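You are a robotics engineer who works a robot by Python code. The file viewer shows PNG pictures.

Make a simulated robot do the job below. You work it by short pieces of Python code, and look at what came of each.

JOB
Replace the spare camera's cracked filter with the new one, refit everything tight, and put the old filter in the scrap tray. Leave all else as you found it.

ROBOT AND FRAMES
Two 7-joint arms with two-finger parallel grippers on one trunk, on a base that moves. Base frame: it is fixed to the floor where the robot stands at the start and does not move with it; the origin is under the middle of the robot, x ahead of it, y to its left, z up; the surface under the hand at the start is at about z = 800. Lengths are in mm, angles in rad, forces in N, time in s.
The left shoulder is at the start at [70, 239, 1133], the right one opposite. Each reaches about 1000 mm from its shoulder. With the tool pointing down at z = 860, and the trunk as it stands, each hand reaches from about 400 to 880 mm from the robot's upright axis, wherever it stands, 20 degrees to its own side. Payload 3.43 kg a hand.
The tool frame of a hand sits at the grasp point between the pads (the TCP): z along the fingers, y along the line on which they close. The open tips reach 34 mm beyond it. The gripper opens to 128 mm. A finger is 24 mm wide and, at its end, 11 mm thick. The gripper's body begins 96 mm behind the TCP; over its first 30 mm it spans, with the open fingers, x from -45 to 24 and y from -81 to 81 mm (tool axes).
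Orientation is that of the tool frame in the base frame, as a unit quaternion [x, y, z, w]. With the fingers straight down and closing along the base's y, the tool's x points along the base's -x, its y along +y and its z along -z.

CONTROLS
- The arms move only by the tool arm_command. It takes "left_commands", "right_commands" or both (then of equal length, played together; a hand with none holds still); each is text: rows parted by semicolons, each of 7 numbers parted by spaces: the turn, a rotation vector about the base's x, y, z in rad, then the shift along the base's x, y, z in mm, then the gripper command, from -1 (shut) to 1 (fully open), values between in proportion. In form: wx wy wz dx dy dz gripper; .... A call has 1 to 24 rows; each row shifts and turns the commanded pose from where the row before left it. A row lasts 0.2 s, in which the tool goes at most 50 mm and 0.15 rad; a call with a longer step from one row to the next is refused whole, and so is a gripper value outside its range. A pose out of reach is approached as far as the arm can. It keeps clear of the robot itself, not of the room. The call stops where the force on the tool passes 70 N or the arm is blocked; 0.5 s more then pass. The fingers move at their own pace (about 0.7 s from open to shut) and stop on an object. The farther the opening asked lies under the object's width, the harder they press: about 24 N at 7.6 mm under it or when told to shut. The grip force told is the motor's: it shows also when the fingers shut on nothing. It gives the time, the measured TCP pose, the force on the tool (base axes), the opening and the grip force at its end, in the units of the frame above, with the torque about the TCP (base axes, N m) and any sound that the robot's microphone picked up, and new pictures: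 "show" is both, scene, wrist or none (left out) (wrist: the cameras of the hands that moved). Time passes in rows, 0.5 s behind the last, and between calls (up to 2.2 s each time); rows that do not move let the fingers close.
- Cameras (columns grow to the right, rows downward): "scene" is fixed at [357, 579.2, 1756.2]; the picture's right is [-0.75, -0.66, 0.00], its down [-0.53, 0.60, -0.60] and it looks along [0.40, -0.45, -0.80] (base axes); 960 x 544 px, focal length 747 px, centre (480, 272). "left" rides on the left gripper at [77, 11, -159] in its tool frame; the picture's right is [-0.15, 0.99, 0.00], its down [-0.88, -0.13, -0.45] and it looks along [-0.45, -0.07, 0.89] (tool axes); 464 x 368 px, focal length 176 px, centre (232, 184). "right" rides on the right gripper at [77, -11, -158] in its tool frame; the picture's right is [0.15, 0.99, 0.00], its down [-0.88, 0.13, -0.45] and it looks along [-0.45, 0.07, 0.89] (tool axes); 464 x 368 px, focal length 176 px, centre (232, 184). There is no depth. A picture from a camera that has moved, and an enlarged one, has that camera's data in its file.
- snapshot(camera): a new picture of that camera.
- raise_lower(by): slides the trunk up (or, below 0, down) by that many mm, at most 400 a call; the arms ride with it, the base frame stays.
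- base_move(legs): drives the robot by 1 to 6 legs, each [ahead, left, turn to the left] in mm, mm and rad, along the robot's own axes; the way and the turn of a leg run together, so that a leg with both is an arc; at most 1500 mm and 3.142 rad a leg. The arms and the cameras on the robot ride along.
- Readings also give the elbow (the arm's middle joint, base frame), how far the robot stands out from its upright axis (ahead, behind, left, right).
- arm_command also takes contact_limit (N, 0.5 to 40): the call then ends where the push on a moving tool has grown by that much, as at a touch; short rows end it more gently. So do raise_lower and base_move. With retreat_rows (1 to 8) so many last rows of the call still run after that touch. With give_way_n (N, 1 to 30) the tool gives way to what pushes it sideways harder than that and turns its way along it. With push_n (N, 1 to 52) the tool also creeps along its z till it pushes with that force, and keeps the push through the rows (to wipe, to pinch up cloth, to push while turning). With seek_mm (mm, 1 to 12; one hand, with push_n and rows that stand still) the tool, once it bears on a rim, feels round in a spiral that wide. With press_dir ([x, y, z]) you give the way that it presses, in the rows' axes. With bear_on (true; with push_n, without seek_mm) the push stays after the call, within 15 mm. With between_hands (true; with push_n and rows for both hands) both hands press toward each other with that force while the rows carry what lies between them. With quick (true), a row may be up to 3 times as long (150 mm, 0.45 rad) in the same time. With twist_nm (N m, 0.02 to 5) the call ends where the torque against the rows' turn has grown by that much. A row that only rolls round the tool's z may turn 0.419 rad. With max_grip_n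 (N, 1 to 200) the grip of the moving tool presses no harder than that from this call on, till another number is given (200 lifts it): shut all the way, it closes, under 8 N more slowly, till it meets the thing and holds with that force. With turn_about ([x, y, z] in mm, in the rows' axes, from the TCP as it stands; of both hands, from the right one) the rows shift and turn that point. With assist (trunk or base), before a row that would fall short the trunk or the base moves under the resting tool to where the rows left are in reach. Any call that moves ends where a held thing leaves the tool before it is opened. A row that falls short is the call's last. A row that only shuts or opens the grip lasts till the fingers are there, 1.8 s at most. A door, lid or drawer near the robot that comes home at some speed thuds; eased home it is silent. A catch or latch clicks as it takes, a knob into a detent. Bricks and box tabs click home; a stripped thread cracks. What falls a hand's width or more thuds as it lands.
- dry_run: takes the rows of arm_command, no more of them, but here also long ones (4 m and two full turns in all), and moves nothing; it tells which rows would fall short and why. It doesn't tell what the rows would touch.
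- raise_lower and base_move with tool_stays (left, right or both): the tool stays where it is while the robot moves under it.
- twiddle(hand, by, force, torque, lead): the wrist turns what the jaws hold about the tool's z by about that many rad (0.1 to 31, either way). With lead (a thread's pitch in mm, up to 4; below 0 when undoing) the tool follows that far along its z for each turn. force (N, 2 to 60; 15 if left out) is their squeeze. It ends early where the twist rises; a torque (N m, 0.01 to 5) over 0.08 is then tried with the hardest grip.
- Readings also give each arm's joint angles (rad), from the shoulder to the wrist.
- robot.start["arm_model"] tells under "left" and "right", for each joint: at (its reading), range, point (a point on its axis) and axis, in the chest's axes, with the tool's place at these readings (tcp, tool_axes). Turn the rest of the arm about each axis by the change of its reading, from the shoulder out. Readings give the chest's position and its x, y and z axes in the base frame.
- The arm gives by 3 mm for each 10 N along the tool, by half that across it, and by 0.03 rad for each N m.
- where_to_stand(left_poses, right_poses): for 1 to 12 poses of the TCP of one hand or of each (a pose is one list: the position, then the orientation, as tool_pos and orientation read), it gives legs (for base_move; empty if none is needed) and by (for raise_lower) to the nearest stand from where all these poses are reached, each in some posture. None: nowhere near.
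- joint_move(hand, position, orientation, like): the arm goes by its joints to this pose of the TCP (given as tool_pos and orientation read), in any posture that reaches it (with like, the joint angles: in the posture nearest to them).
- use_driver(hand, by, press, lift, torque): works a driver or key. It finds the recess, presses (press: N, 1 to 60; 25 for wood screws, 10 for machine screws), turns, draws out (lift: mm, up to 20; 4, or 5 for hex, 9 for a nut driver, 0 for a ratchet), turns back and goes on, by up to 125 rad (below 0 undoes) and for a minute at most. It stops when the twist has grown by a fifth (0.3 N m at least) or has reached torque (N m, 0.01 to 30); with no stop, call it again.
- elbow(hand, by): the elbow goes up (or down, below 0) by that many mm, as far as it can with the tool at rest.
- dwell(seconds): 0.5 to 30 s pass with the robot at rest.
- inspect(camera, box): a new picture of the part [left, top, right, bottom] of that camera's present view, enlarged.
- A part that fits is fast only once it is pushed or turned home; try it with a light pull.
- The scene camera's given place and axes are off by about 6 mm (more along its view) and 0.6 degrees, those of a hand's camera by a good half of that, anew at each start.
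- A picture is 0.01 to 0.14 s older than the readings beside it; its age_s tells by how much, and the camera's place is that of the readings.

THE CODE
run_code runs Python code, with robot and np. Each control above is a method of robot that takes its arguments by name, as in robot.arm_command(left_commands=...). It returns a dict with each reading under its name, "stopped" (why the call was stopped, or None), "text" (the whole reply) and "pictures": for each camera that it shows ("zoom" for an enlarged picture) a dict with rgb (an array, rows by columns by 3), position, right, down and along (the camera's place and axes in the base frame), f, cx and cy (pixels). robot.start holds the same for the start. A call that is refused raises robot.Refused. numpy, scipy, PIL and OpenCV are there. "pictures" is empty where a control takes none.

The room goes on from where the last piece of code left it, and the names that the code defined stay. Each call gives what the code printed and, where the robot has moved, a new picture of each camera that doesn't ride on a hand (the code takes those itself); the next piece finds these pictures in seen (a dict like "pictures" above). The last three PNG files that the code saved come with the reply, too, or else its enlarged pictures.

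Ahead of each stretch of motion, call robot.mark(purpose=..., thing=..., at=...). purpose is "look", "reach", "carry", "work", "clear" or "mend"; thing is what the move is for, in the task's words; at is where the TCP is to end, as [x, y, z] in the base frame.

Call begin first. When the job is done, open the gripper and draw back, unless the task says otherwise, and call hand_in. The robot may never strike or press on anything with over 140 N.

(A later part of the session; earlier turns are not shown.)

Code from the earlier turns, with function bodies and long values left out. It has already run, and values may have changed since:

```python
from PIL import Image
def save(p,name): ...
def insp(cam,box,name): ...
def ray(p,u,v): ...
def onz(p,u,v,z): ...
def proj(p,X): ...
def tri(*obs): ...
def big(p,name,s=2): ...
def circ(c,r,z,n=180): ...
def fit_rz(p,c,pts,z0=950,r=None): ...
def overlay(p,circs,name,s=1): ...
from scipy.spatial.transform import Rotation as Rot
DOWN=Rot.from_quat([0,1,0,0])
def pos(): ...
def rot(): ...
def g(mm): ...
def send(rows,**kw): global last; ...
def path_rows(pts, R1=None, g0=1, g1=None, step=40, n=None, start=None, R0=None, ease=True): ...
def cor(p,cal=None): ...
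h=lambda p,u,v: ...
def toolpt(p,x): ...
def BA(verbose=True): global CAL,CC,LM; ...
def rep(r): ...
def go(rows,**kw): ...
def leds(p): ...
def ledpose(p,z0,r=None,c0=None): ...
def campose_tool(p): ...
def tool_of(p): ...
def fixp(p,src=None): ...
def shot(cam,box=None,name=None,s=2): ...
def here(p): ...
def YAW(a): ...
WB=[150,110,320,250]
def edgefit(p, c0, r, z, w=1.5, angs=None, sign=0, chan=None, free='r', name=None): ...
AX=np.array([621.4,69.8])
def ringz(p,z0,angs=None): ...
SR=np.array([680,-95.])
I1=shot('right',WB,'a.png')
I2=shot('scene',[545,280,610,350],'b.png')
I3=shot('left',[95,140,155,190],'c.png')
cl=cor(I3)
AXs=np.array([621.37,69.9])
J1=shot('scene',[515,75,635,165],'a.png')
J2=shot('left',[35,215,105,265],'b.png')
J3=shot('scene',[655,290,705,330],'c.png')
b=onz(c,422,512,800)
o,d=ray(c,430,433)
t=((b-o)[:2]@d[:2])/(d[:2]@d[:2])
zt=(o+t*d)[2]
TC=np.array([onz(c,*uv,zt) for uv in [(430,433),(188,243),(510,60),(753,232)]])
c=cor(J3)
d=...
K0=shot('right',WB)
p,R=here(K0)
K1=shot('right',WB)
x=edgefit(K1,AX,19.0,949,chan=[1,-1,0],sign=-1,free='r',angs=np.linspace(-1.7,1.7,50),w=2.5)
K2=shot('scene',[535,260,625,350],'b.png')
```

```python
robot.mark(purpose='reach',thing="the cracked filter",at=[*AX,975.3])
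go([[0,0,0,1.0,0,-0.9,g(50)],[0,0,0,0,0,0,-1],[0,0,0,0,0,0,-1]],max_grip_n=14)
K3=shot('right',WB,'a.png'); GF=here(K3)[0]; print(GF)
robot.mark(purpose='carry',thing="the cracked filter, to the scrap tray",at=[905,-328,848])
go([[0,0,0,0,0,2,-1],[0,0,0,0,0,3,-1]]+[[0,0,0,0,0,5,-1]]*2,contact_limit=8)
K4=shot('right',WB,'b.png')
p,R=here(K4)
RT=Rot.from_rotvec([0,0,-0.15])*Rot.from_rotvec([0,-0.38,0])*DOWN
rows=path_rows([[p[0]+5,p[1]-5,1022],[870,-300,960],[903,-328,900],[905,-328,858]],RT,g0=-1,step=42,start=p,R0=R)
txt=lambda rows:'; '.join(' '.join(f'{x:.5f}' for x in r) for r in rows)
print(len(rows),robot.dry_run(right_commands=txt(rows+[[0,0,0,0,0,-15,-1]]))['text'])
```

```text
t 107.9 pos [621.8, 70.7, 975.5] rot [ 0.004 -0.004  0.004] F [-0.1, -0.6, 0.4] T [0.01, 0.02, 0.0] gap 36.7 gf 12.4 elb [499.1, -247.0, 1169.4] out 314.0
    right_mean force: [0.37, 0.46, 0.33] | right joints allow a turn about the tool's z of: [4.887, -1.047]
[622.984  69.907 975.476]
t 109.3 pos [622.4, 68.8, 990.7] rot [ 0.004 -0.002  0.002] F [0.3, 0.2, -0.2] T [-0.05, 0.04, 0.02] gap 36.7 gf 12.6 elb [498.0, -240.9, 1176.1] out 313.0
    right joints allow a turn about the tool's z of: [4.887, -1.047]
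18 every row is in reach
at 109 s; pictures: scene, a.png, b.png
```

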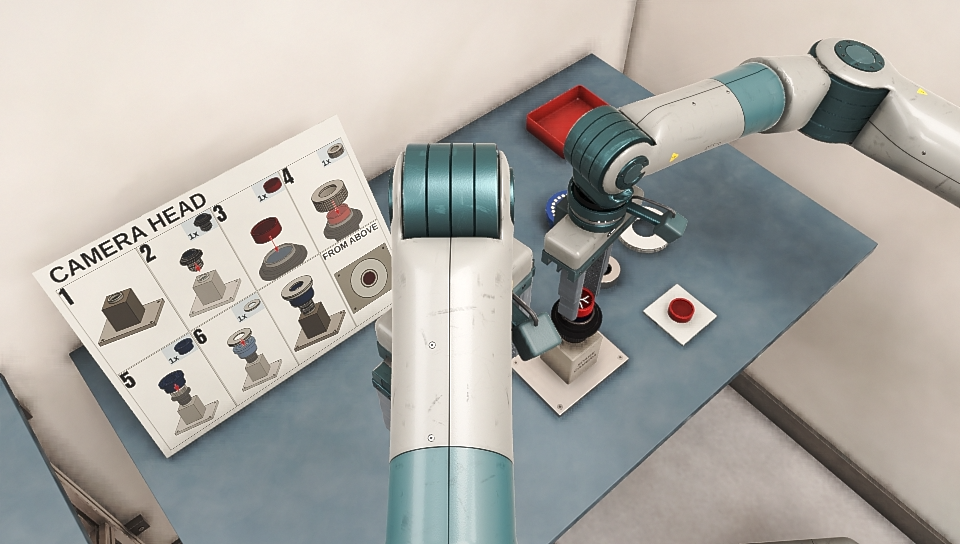

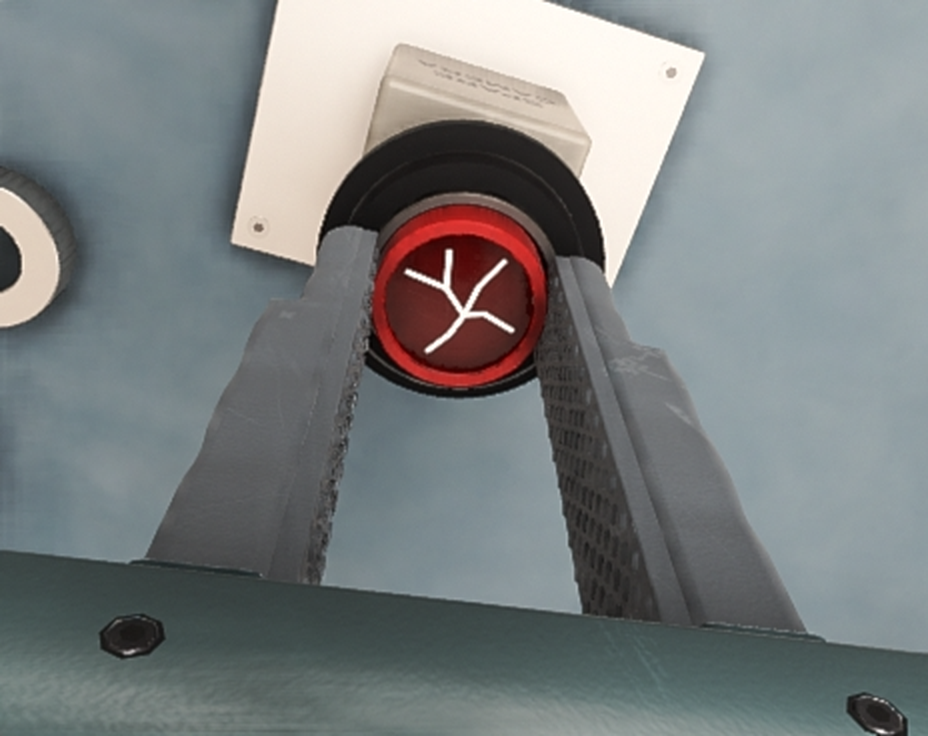

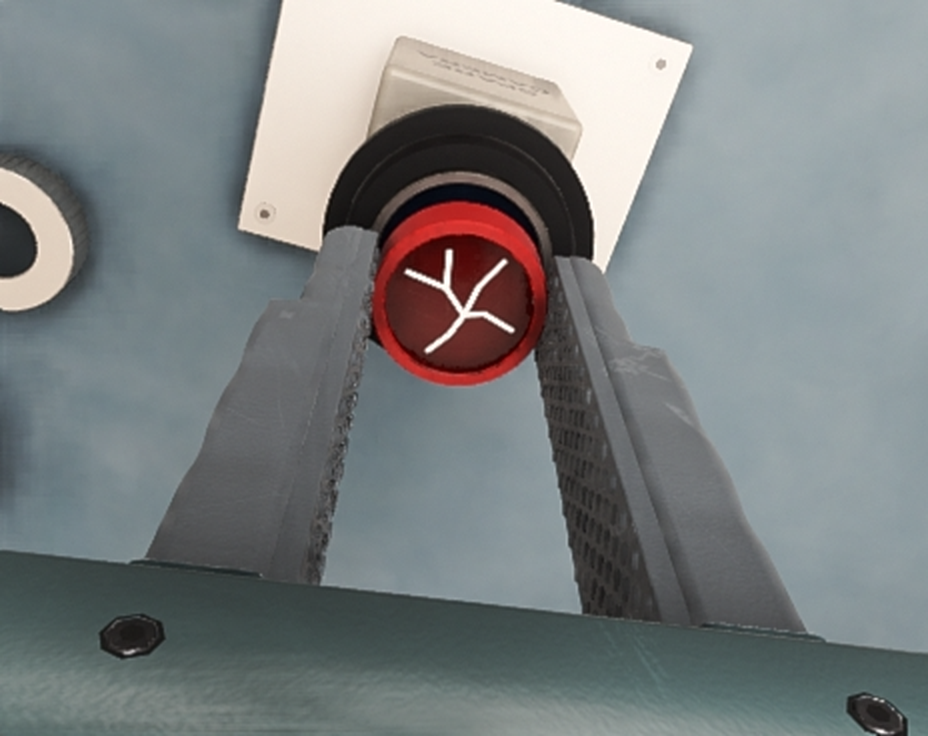

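```python
go(rows)
send([[0,0,0,0,0,-1.5,-1]]*11,contact_limit=2.5)
L1=shot('right',[120,80,350,260],'a.png')
L2=shot('scene',[515,75,635,165],'b.png')
L3=shot('scene',[545,280,610,350],'c.png')
```

```text
t 114.2 pos [905.4, -327.8, 858.0] rot [-0.032 -0.383 -0.153] F [0.5, -0.1, -0.3] T [-0.03, -0.02, -0.02] gap 36.7 gf 12.4 elb [477.7, -364.4, 1099.6] out 431.0
    right joints allow a turn about the tool's z of: [5.76, -0.175]
t 116.8 pos [905.1, -327.8, 845.7] rot [-0.032 -0.381 -0.153] F [0.3, 0.7, 0.9] T [0.01, -0.02, -0.01] gap 36.7 gf 12.5 elb [478.9, -365.4, 1090.9] out 429.0
    right joints allow a turn about the tool's z of: [5.76, -0.175] | stopped in row 10 (right hand): the force on the tool changed by as much as was asked; the commanded pose now lies on the row's line, as far along as the tool got
at 117 s; pictures: scene, a.png, b.png, c.png
```

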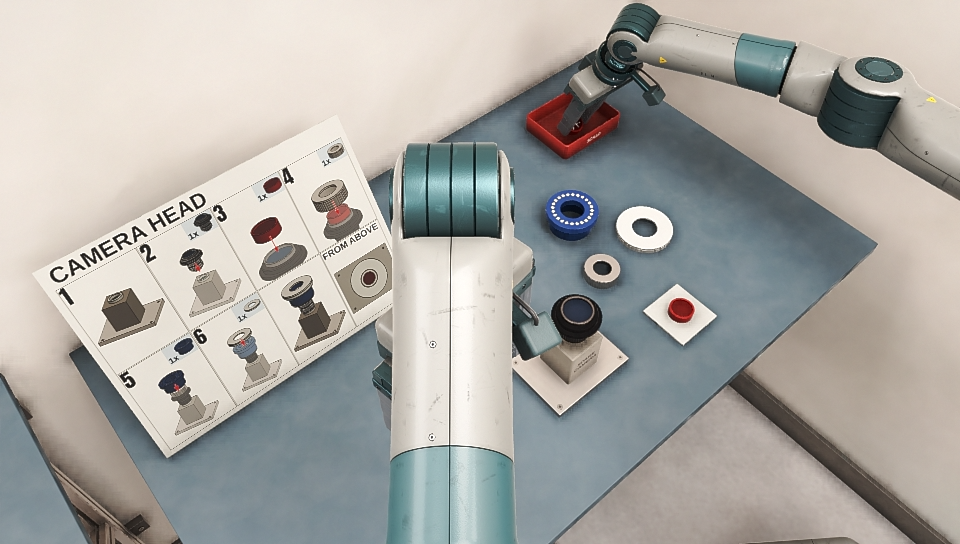

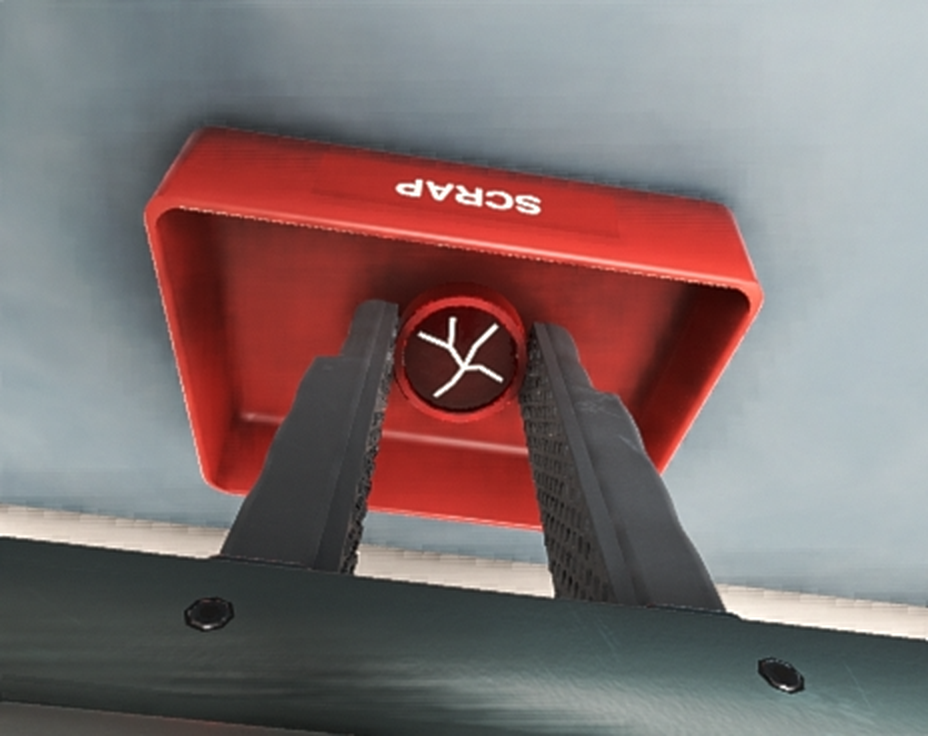

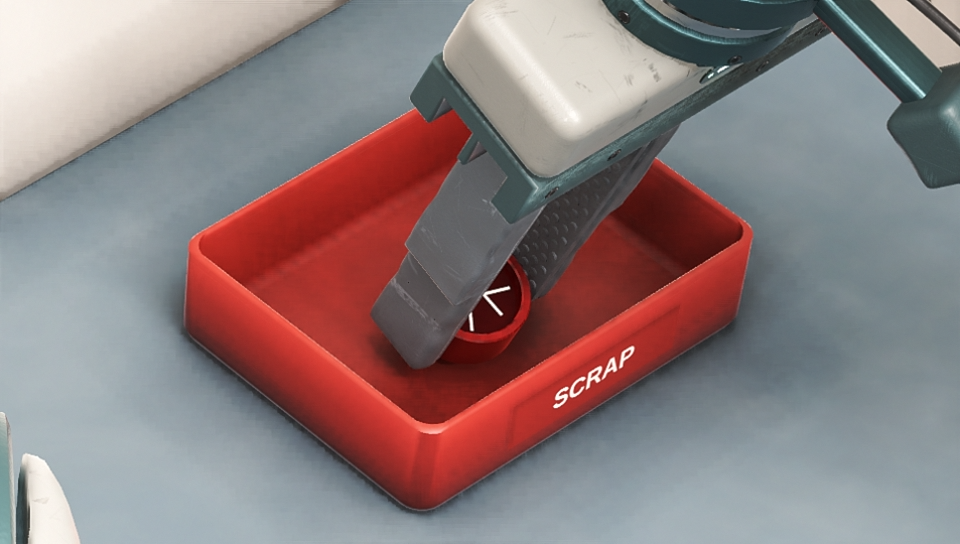

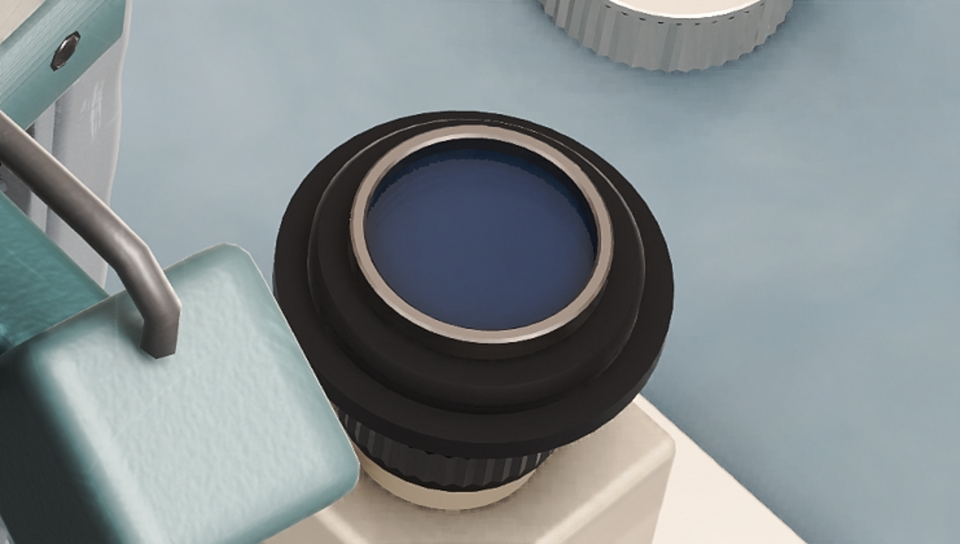

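```python
robot.mark(purpose='clear',thing="the cracked filter in the scrap tray",at=list(pos()))
go([[0,0,0,0,0,0,g(54)]])
L4=shot('right',[120,80,350,260],'b.png'); p,R=here(L4)
NF=np.array([543.8,-110.1])
robot.mark(purpose='reach',thing="the new filter",at=[*NF,848])
go(path_rows([[p[0]-15,p[1]+3,925],[750,-165,945],[*NF,920],[*NF,848]],DOWN,g0=g(54),step=42,start=p,R0=R))
M1=shot('right',WB); x=edgefit(M1,NF,19.0,818.5,chan=[1,-1,0],sign=-1,free='z',angs=np.linspace(-1.9,1.9,50),name='a.png',w=3)
print(M1['tcp'])
edgefit(K3,AX,19.0,949,chan=[1,-1,0],sign=-1,free='z',angs=np.linspace(-1.9,1.9,50),w=2.5)
M2=shot('scene',[515,75,635,165],'c.png')
```

```text
t 117.3 pos [905.0, -328.3, 845.2] rot [-0.03  -0.377 -0.151] F [-0.4, -0.1, 0.4] T [-0.02, 0.0, -0.02] gap 53.7 gf 0.0 elb [479.0, -360.2, 1093.5] out 428.0
    right_mean force: [0.27, 0.03, 0.26] | right joints allow a turn about the tool's z of: [5.76, -0.175]
t 122.3 pos [545.2, -109.3, 851.5] rot [ 0.002 -0.004 -0.002] F [-0.2, -0.6, 0.6] T [-0.01, 0.01, 0.0] gap 53.7 gf 0.1 elb [451.6, -436.5, 1087.7] out 502.0
    right joints allow a turn about the tool's z of: [4.712, -1.222]
circle [ 546.16 -110.9    19.    815.03] med res 0.06 rel [  1.68  -1.05 -35.11] in tool [-1.52 -1.04 35.11]
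[ 544.482 -109.844  850.133]
circle [625.5   69.73  19.   945.19] med res 0.07 rel [  1.88   0.25 -30.28] in tool [-1.74  0.15 30.29]
at 122 s; pictures: scene, b.png, a.png, c.png
```

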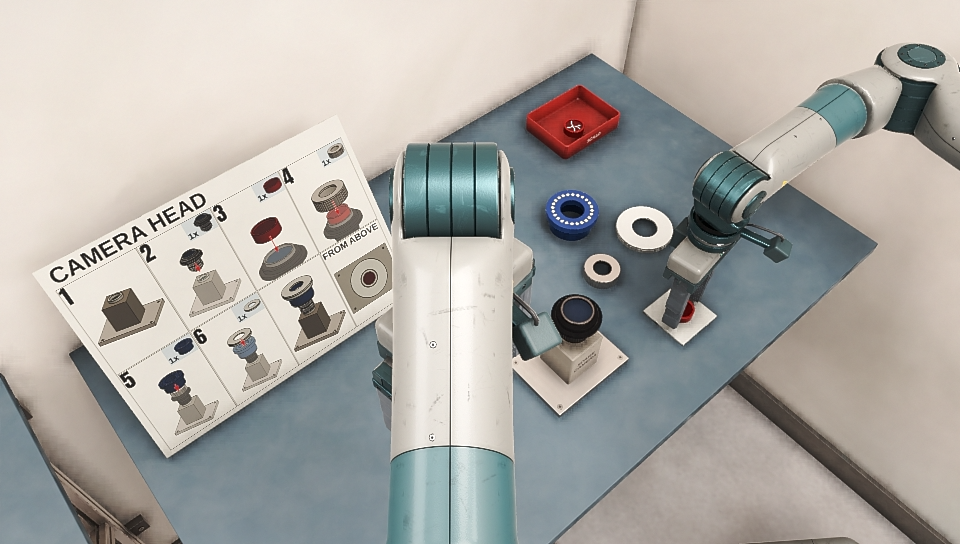

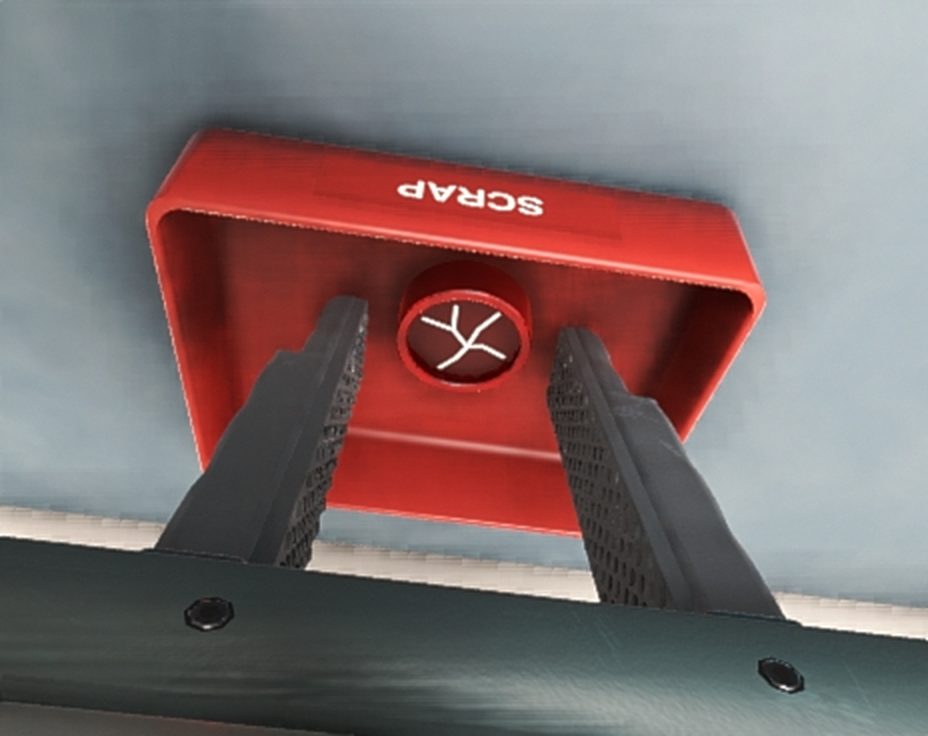

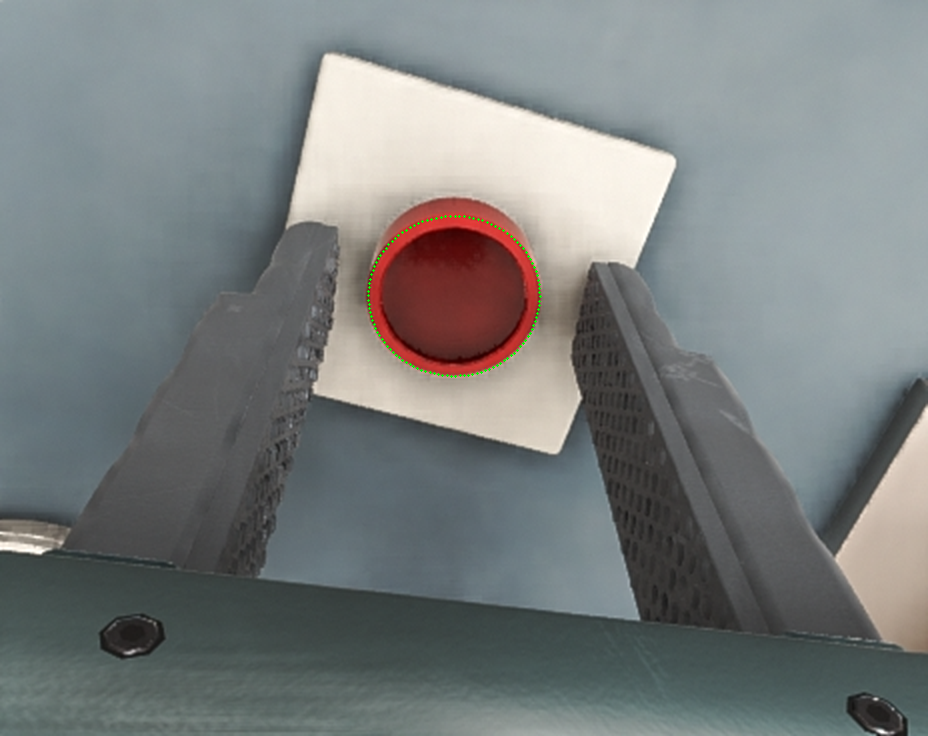

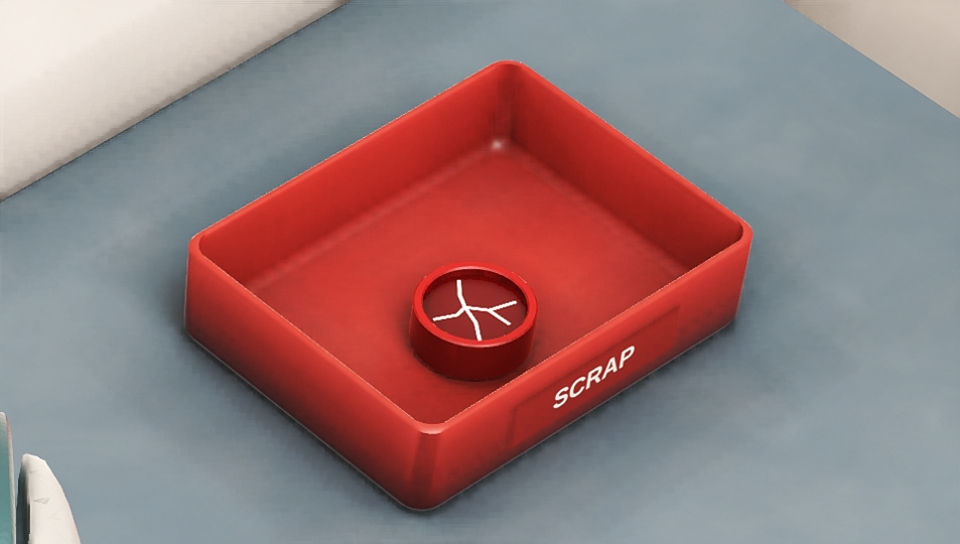

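```python
robot.mark(purpose='reach',thing="the new filter",at=[*NF,844.5])
go([[0,0.002,0,-0.3,-0.8,-3.5,g(54)],[0,0,0,-0.1,-0.3,-2.5,g(48)],[0,0,0,0,0,0,g(48)],[0,0,0,0,0,0,-1],[0,0,0,0,0,0,-1]],max_grip_n=14)
M3=shot('right',WB,'a.png'); print(M3['tcp'])
edgefit(M3,NF,19.0,816,chan=[1,-1,0],sign=-1,free='z',angs=np.linspace(-1.9,1.9,50),w=3)
Image.fromarray(((M3['rgb'].astype(int)+K3['rgb'])//2).astype('uint8')).resize((928,736),Image.LANCZOS).save('b.png')
```

```text
t 124.0 pos [543.8, -112.2, 843.1] rot [ 0.    -0.002 -0.004] F [-0.1, 0.3, 0.7] T [0.05, 0.04, 0.0] gap 36.5 gf 13.5 elb [449.8, -437.9, 1085.7] out 503.0
    right_mean force: [0.03, 0.2, 0.08] | right joints allow a turn about the tool's z of: [4.887, -1.222]
[ 543.08  -110.695  843.412]
circle [ 545.98 -110.59   19.    814.55] med res 0.06 rel [  2.9    0.11 -28.87] in tool [-2.88  0.16 28.87]
at 124 s; pictures: scene, a.png, b.png
```

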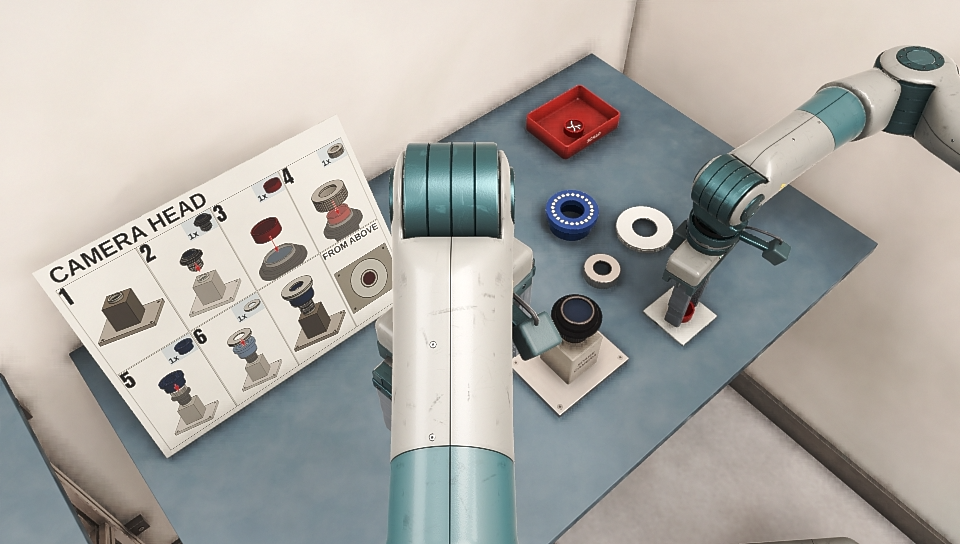

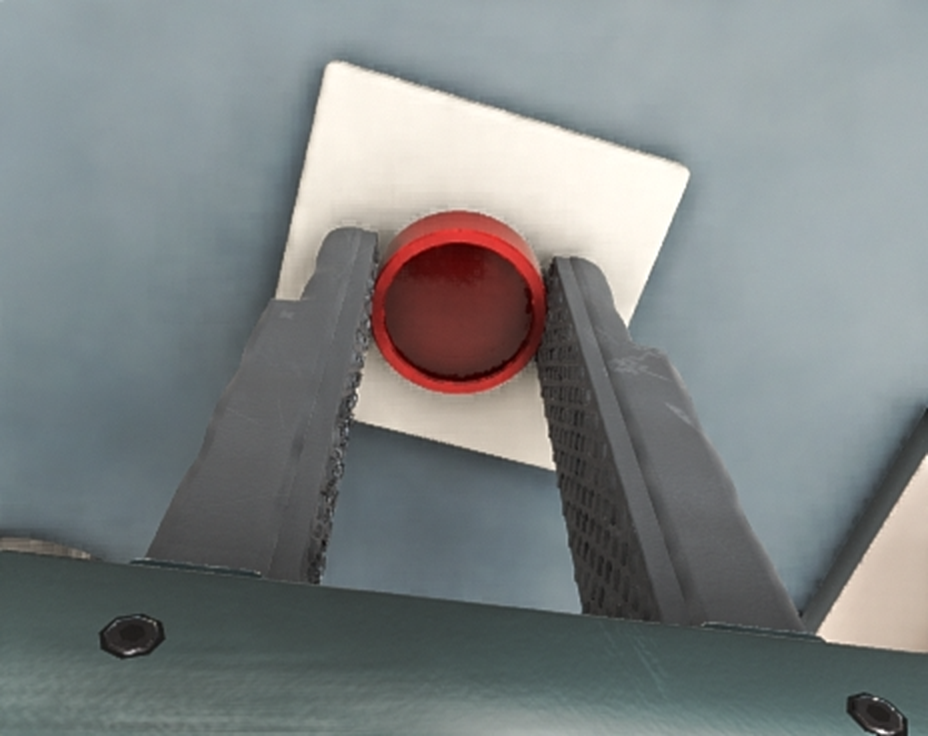

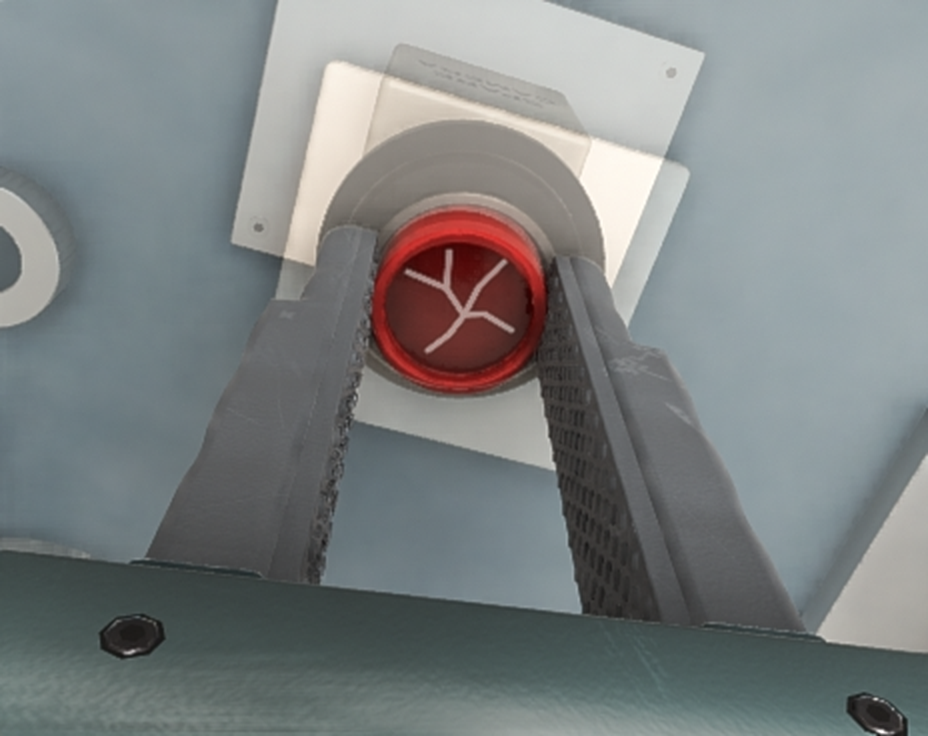

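```python
p,R=here(M3)
robot.mark(purpose='carry',thing="the new filter, into the lens seat",at=[621.1,69.9,974.4])
go(path_rows([[p[0],p[1],930],[575,-50,1022],[621.1,69.9,1024],[621.1,69.9,983]],None,g0=-1,step=38,start=p,R0=R))
N1=shot('right',WB,'b.png'); print(N1['tcp'])
aa=np.linspace(np.pi-0.95,np.pi+0.95,50)
print('ref'); edgefit(K3,AX,34.3,922,sign=1,free='z',angs=aa,w=2.5); edgefit(K4,AX,34.3,922,sign=1,free='z',angs=aa,w=2.5)
print('now'); edgefit(N1,AX,34.3,922,sign=1,free='z',angs=aa,w=2.5,name='a.png')
N2=shot('scene',[535,260,625,350],'c.png')
```

```text
t 127.2 pos [621.2, 71.4, 985.9] rot [ 0.    -0.002 -0.004] F [0.3, -0.3, -0.6] T [0.02, 0.0, 0.01] gap 36.5 gf 13.1 elb [497.2, -243.0, 1179.6] out 311.0
    right joints allow a turn about the tool's z of: [4.887, -1.047]
[620.821  70.319 983.975]
ref
circle [624.97  70.23  34.3  917.06] med res 0.05 rel [  1.35   0.75 -58.41] in tool [-1.08  0.57 58.41]
circle [623.22  70.66  34.3  915.71] med res 0.06 rel [  0.97   0.42 -74.87] in tool [-0.7   0.21 74.88]
now
circle [622.89  69.23  34.3  914.13] med res 0.05 rel [  2.07  -1.09 -69.85] in tool [-1.96 -0.95 69.85]
at 127 s; pictures: scene, b.png, a.png, c.png
```

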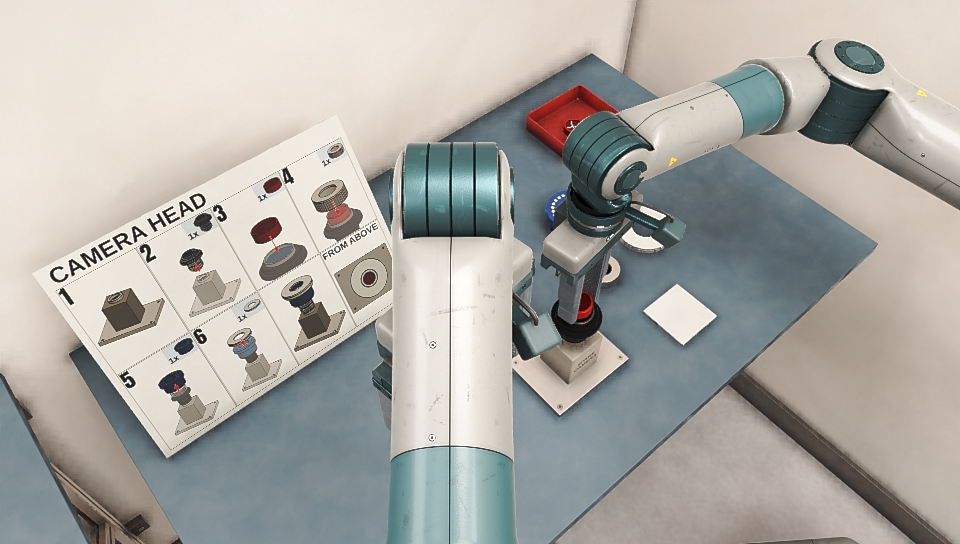

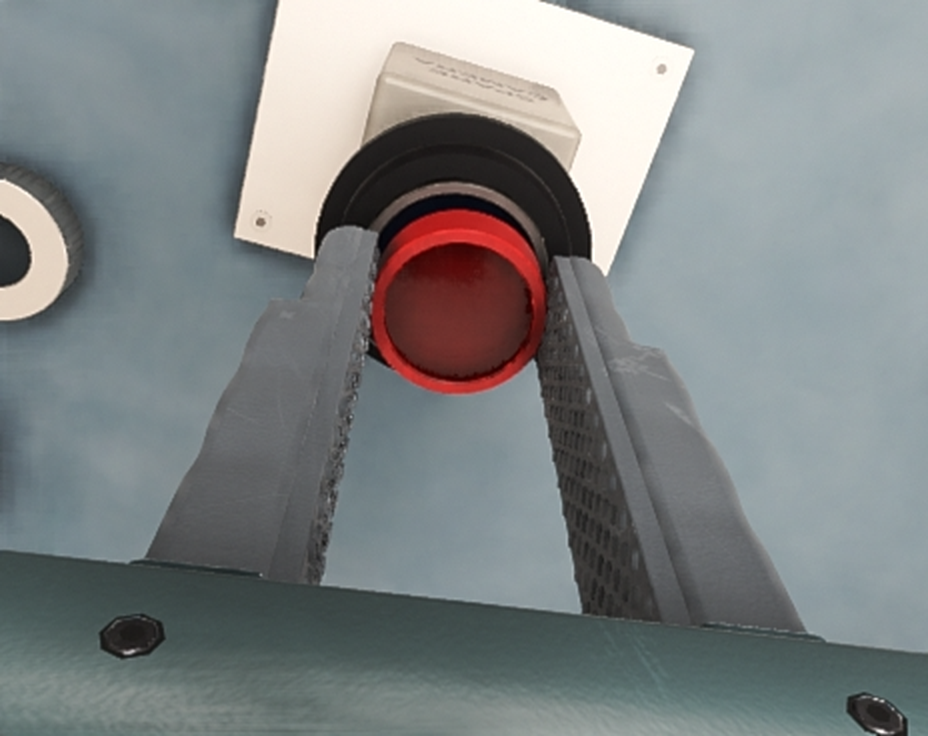

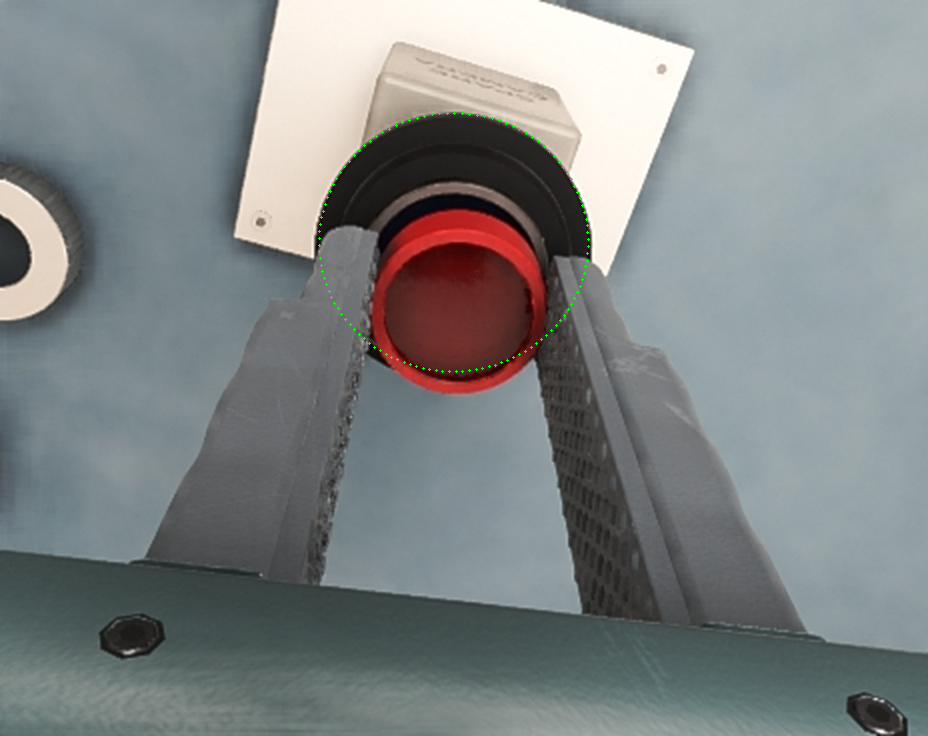

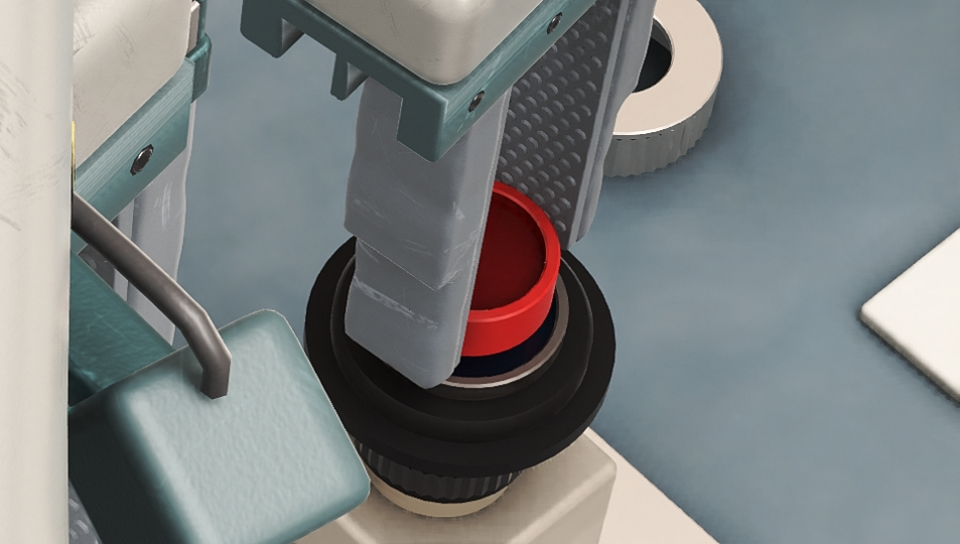

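```python
send([[0,0,0,-0.5,-1.1,-1.5,-1]]+[[0,0,0,0,0,-1.2,-1]]*10,contact_limit=4)
N3=shot('right',WB,'a.png'); print(N3['tcp'])
edgefit(N3,AX,34.3,917,sign=1,free='z',angs=aa,w=2.5)
N4=shot('scene',[535,260,625,350],'b.png')
ab=np.linspace(2.6,4.7,40)
edgefit(K2,AX,19.0,949.3,chan=[1,-1,0],sign=-1,angs=ab); edgefit(N4,AX,19.0,949.3,chan=[1,-1,0],sign=-1,angs=ab)
```

```text
t 129.2 pos [620.7, 69.9, 977.1] rot [ 0.    -0.002 -0.002] F [-0.1, -0.1, 0.7] T [0.01, -0.03, 0.03] gap 36.5 gf 13.8 elb [496.4, -243.7, 1169.3] out 313.0
    right joints allow a turn about the tool's z of: [4.887, -1.047] | stopped in row 8 (right hand): the force on the tool changed by as much as was asked; the commanded pose now lies on the row's line, as far along as the tool got
[619.21   70.301 977.045]
circle [622.69  70.75  34.3  916.8 ] med res 0.05 rel [  3.48   0.45 -60.24] in tool [-3.34  0.48 60.25]
circle [621.02  69.82  18.81 949.3 ] med res 0.04 rel [  0.32  -1.08 -27.1 ] in tool [-0.26 -1.08 27.1 ]
circle [622.51  70.05  21.1  949.3 ] med res 0.15 rel [  1.81   0.15 -27.8 ] in tool [-1.75  0.15 27.8 ]
at 129 s; pictures: scene, a.png, b.png
```

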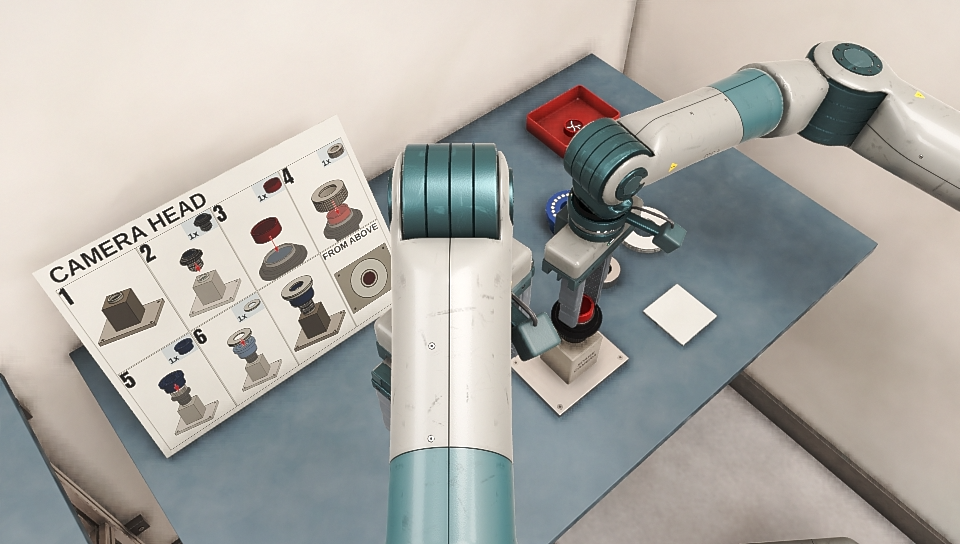

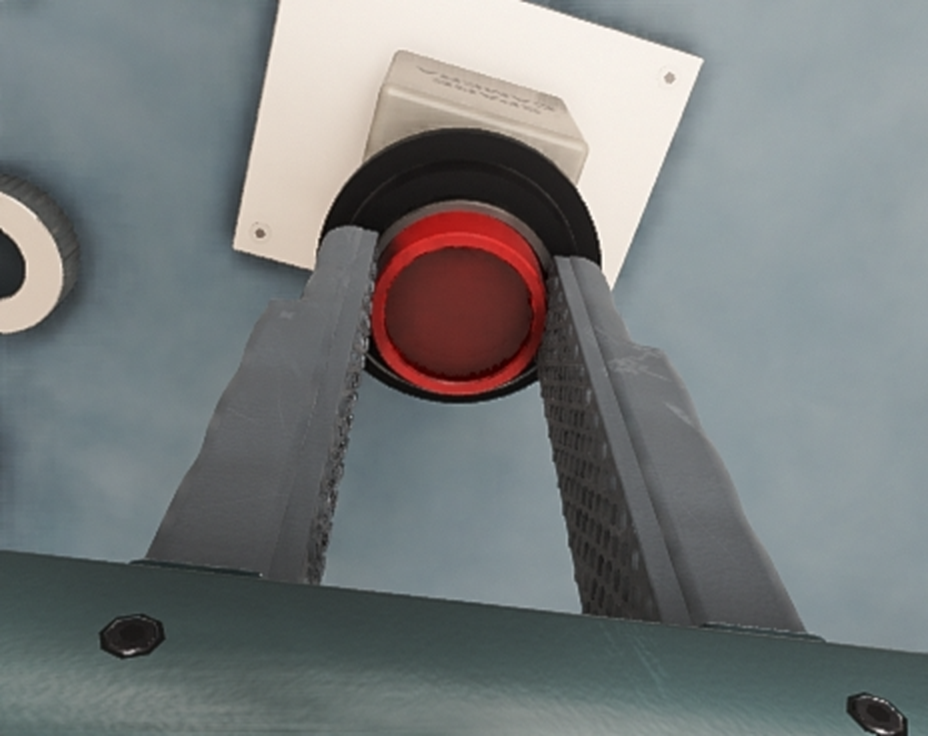

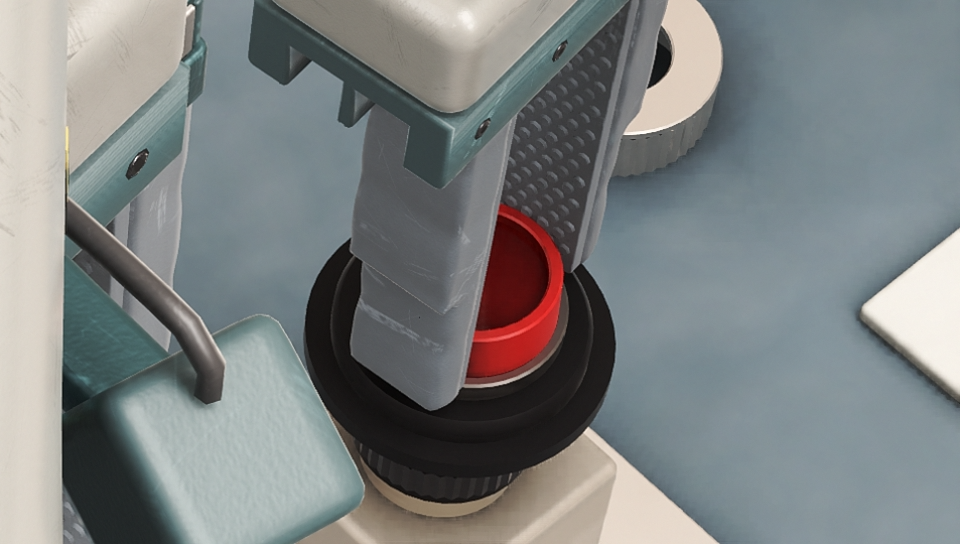

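```python
robot.mark(purpose='carry',thing="the new filter, into the lens seat",at=[621.1,69.9,974.4])
send([[0,0,0,1.0,0.1,0.2,-1],[0,0,0,0.5,0,0,-1]]+[[0,0,0,0,0,-0.8,-1]]*7,contact_limit=5)
N5=shot('right',WB,'a.png'); print(N5['tcp'])
edgefit(N5,AX,34.3,917,sign=1,free='z',angs=aa,w=2.5)
N6=shot('scene',[535,260,625,350],'b.png')
edgefit(N6,AX,19.0,949.3,chan=[1,-1,0],sign=-1,angs=ab)
```

```text
t 131.8 pos [621.4, 70.4, 974.6] rot [ 0.     0.    -0.004] F [-1.6, 0.1, 0.9] T [-0.01, 0.01, -0.01] gap 36.4 gf 13.6 elb [497.6, -243.6, 1170.1] out 312.0
    right joints allow a turn about the tool's z of: [4.887, -1.047] | stopped in row 9 (right hand): the force on the tool changed by as much as was asked; the commanded pose now lies on the row's line, as far along as the tool got
[622.413  70.703 975.09 ]
circle [624.27  70.96  34.3  915.6 ] med res 0.06 rel [  1.86   0.26 -59.49] in tool [-1.76  0.28 59.49]
circle [624.01  72.8   22.84 949.3 ] med res 0.19 rel [  2.61   2.4  -25.3 ] in tool [-2.6   2.41 25.3 ]
at 132 s; pictures: scene, a.png, b.png
```

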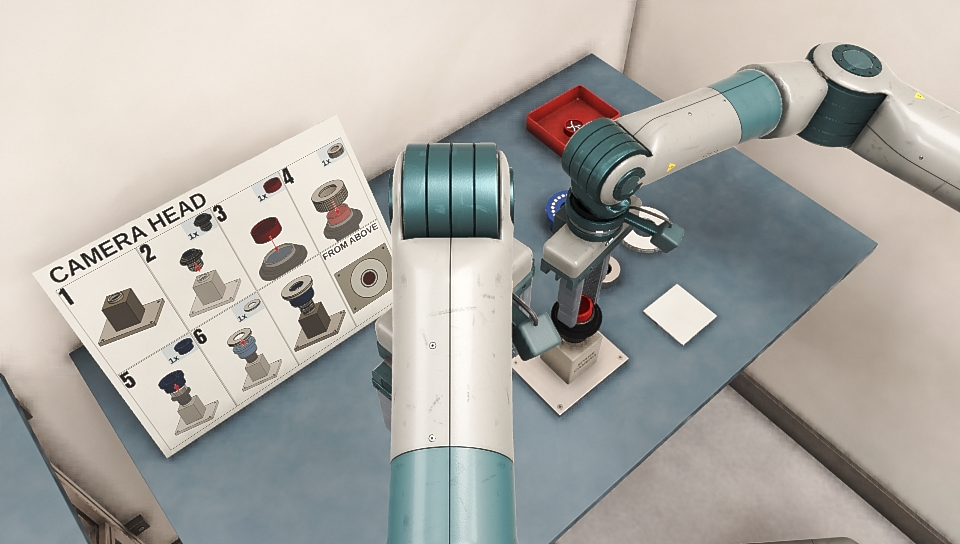

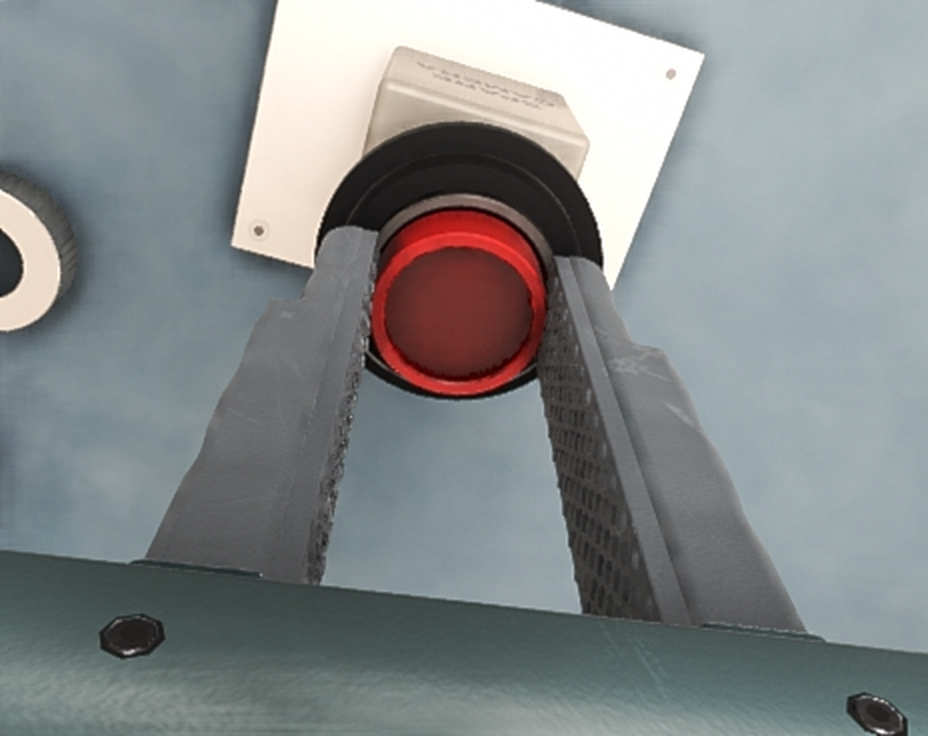

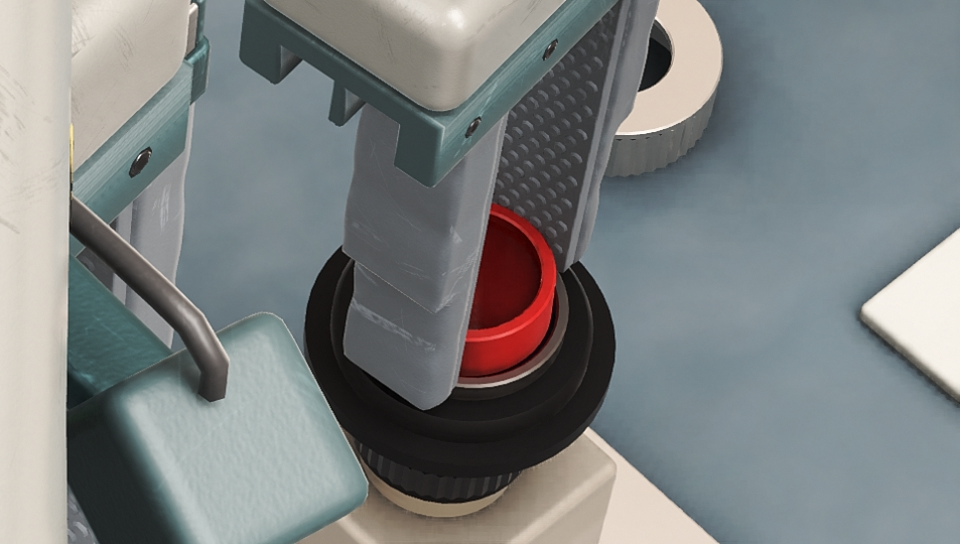

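```python
robot.mark(purpose='clear',thing="the new filter",at=list(pos()))
go([[0,0,0,0,0,0,g(54)]])
N7=shot('right',WB,'a.png')
N8=shot('scene',[535,260,625,350],'b.png')
edgefit(N8,AX,19.0,949.3,chan=[1,-1,0],sign=-1,angs=ab)
```

```text
t 132.6 pos [621.6, 70.4, 974.9] rot [-0.002  0.002 -0.002] F [0.0, 0.0, 0.2] T [0.01, 0.02, 0.02] gap 53.6 gf 0.1 elb [497.6, -243.6, 1170.1] out 312.0
    right_mean force: [-0.12, 0.09, 0.56] | right joints allow a turn about the tool's z of: [4.887, -1.047]
circle [621.76  69.82  18.82 949.3 ] med res 0.04 rel [  0.16  -0.58 -25.6 ] in tool [-0.21 -0.53 25.6 ]
at 133 s; pictures: scene, a.png, b.png
```

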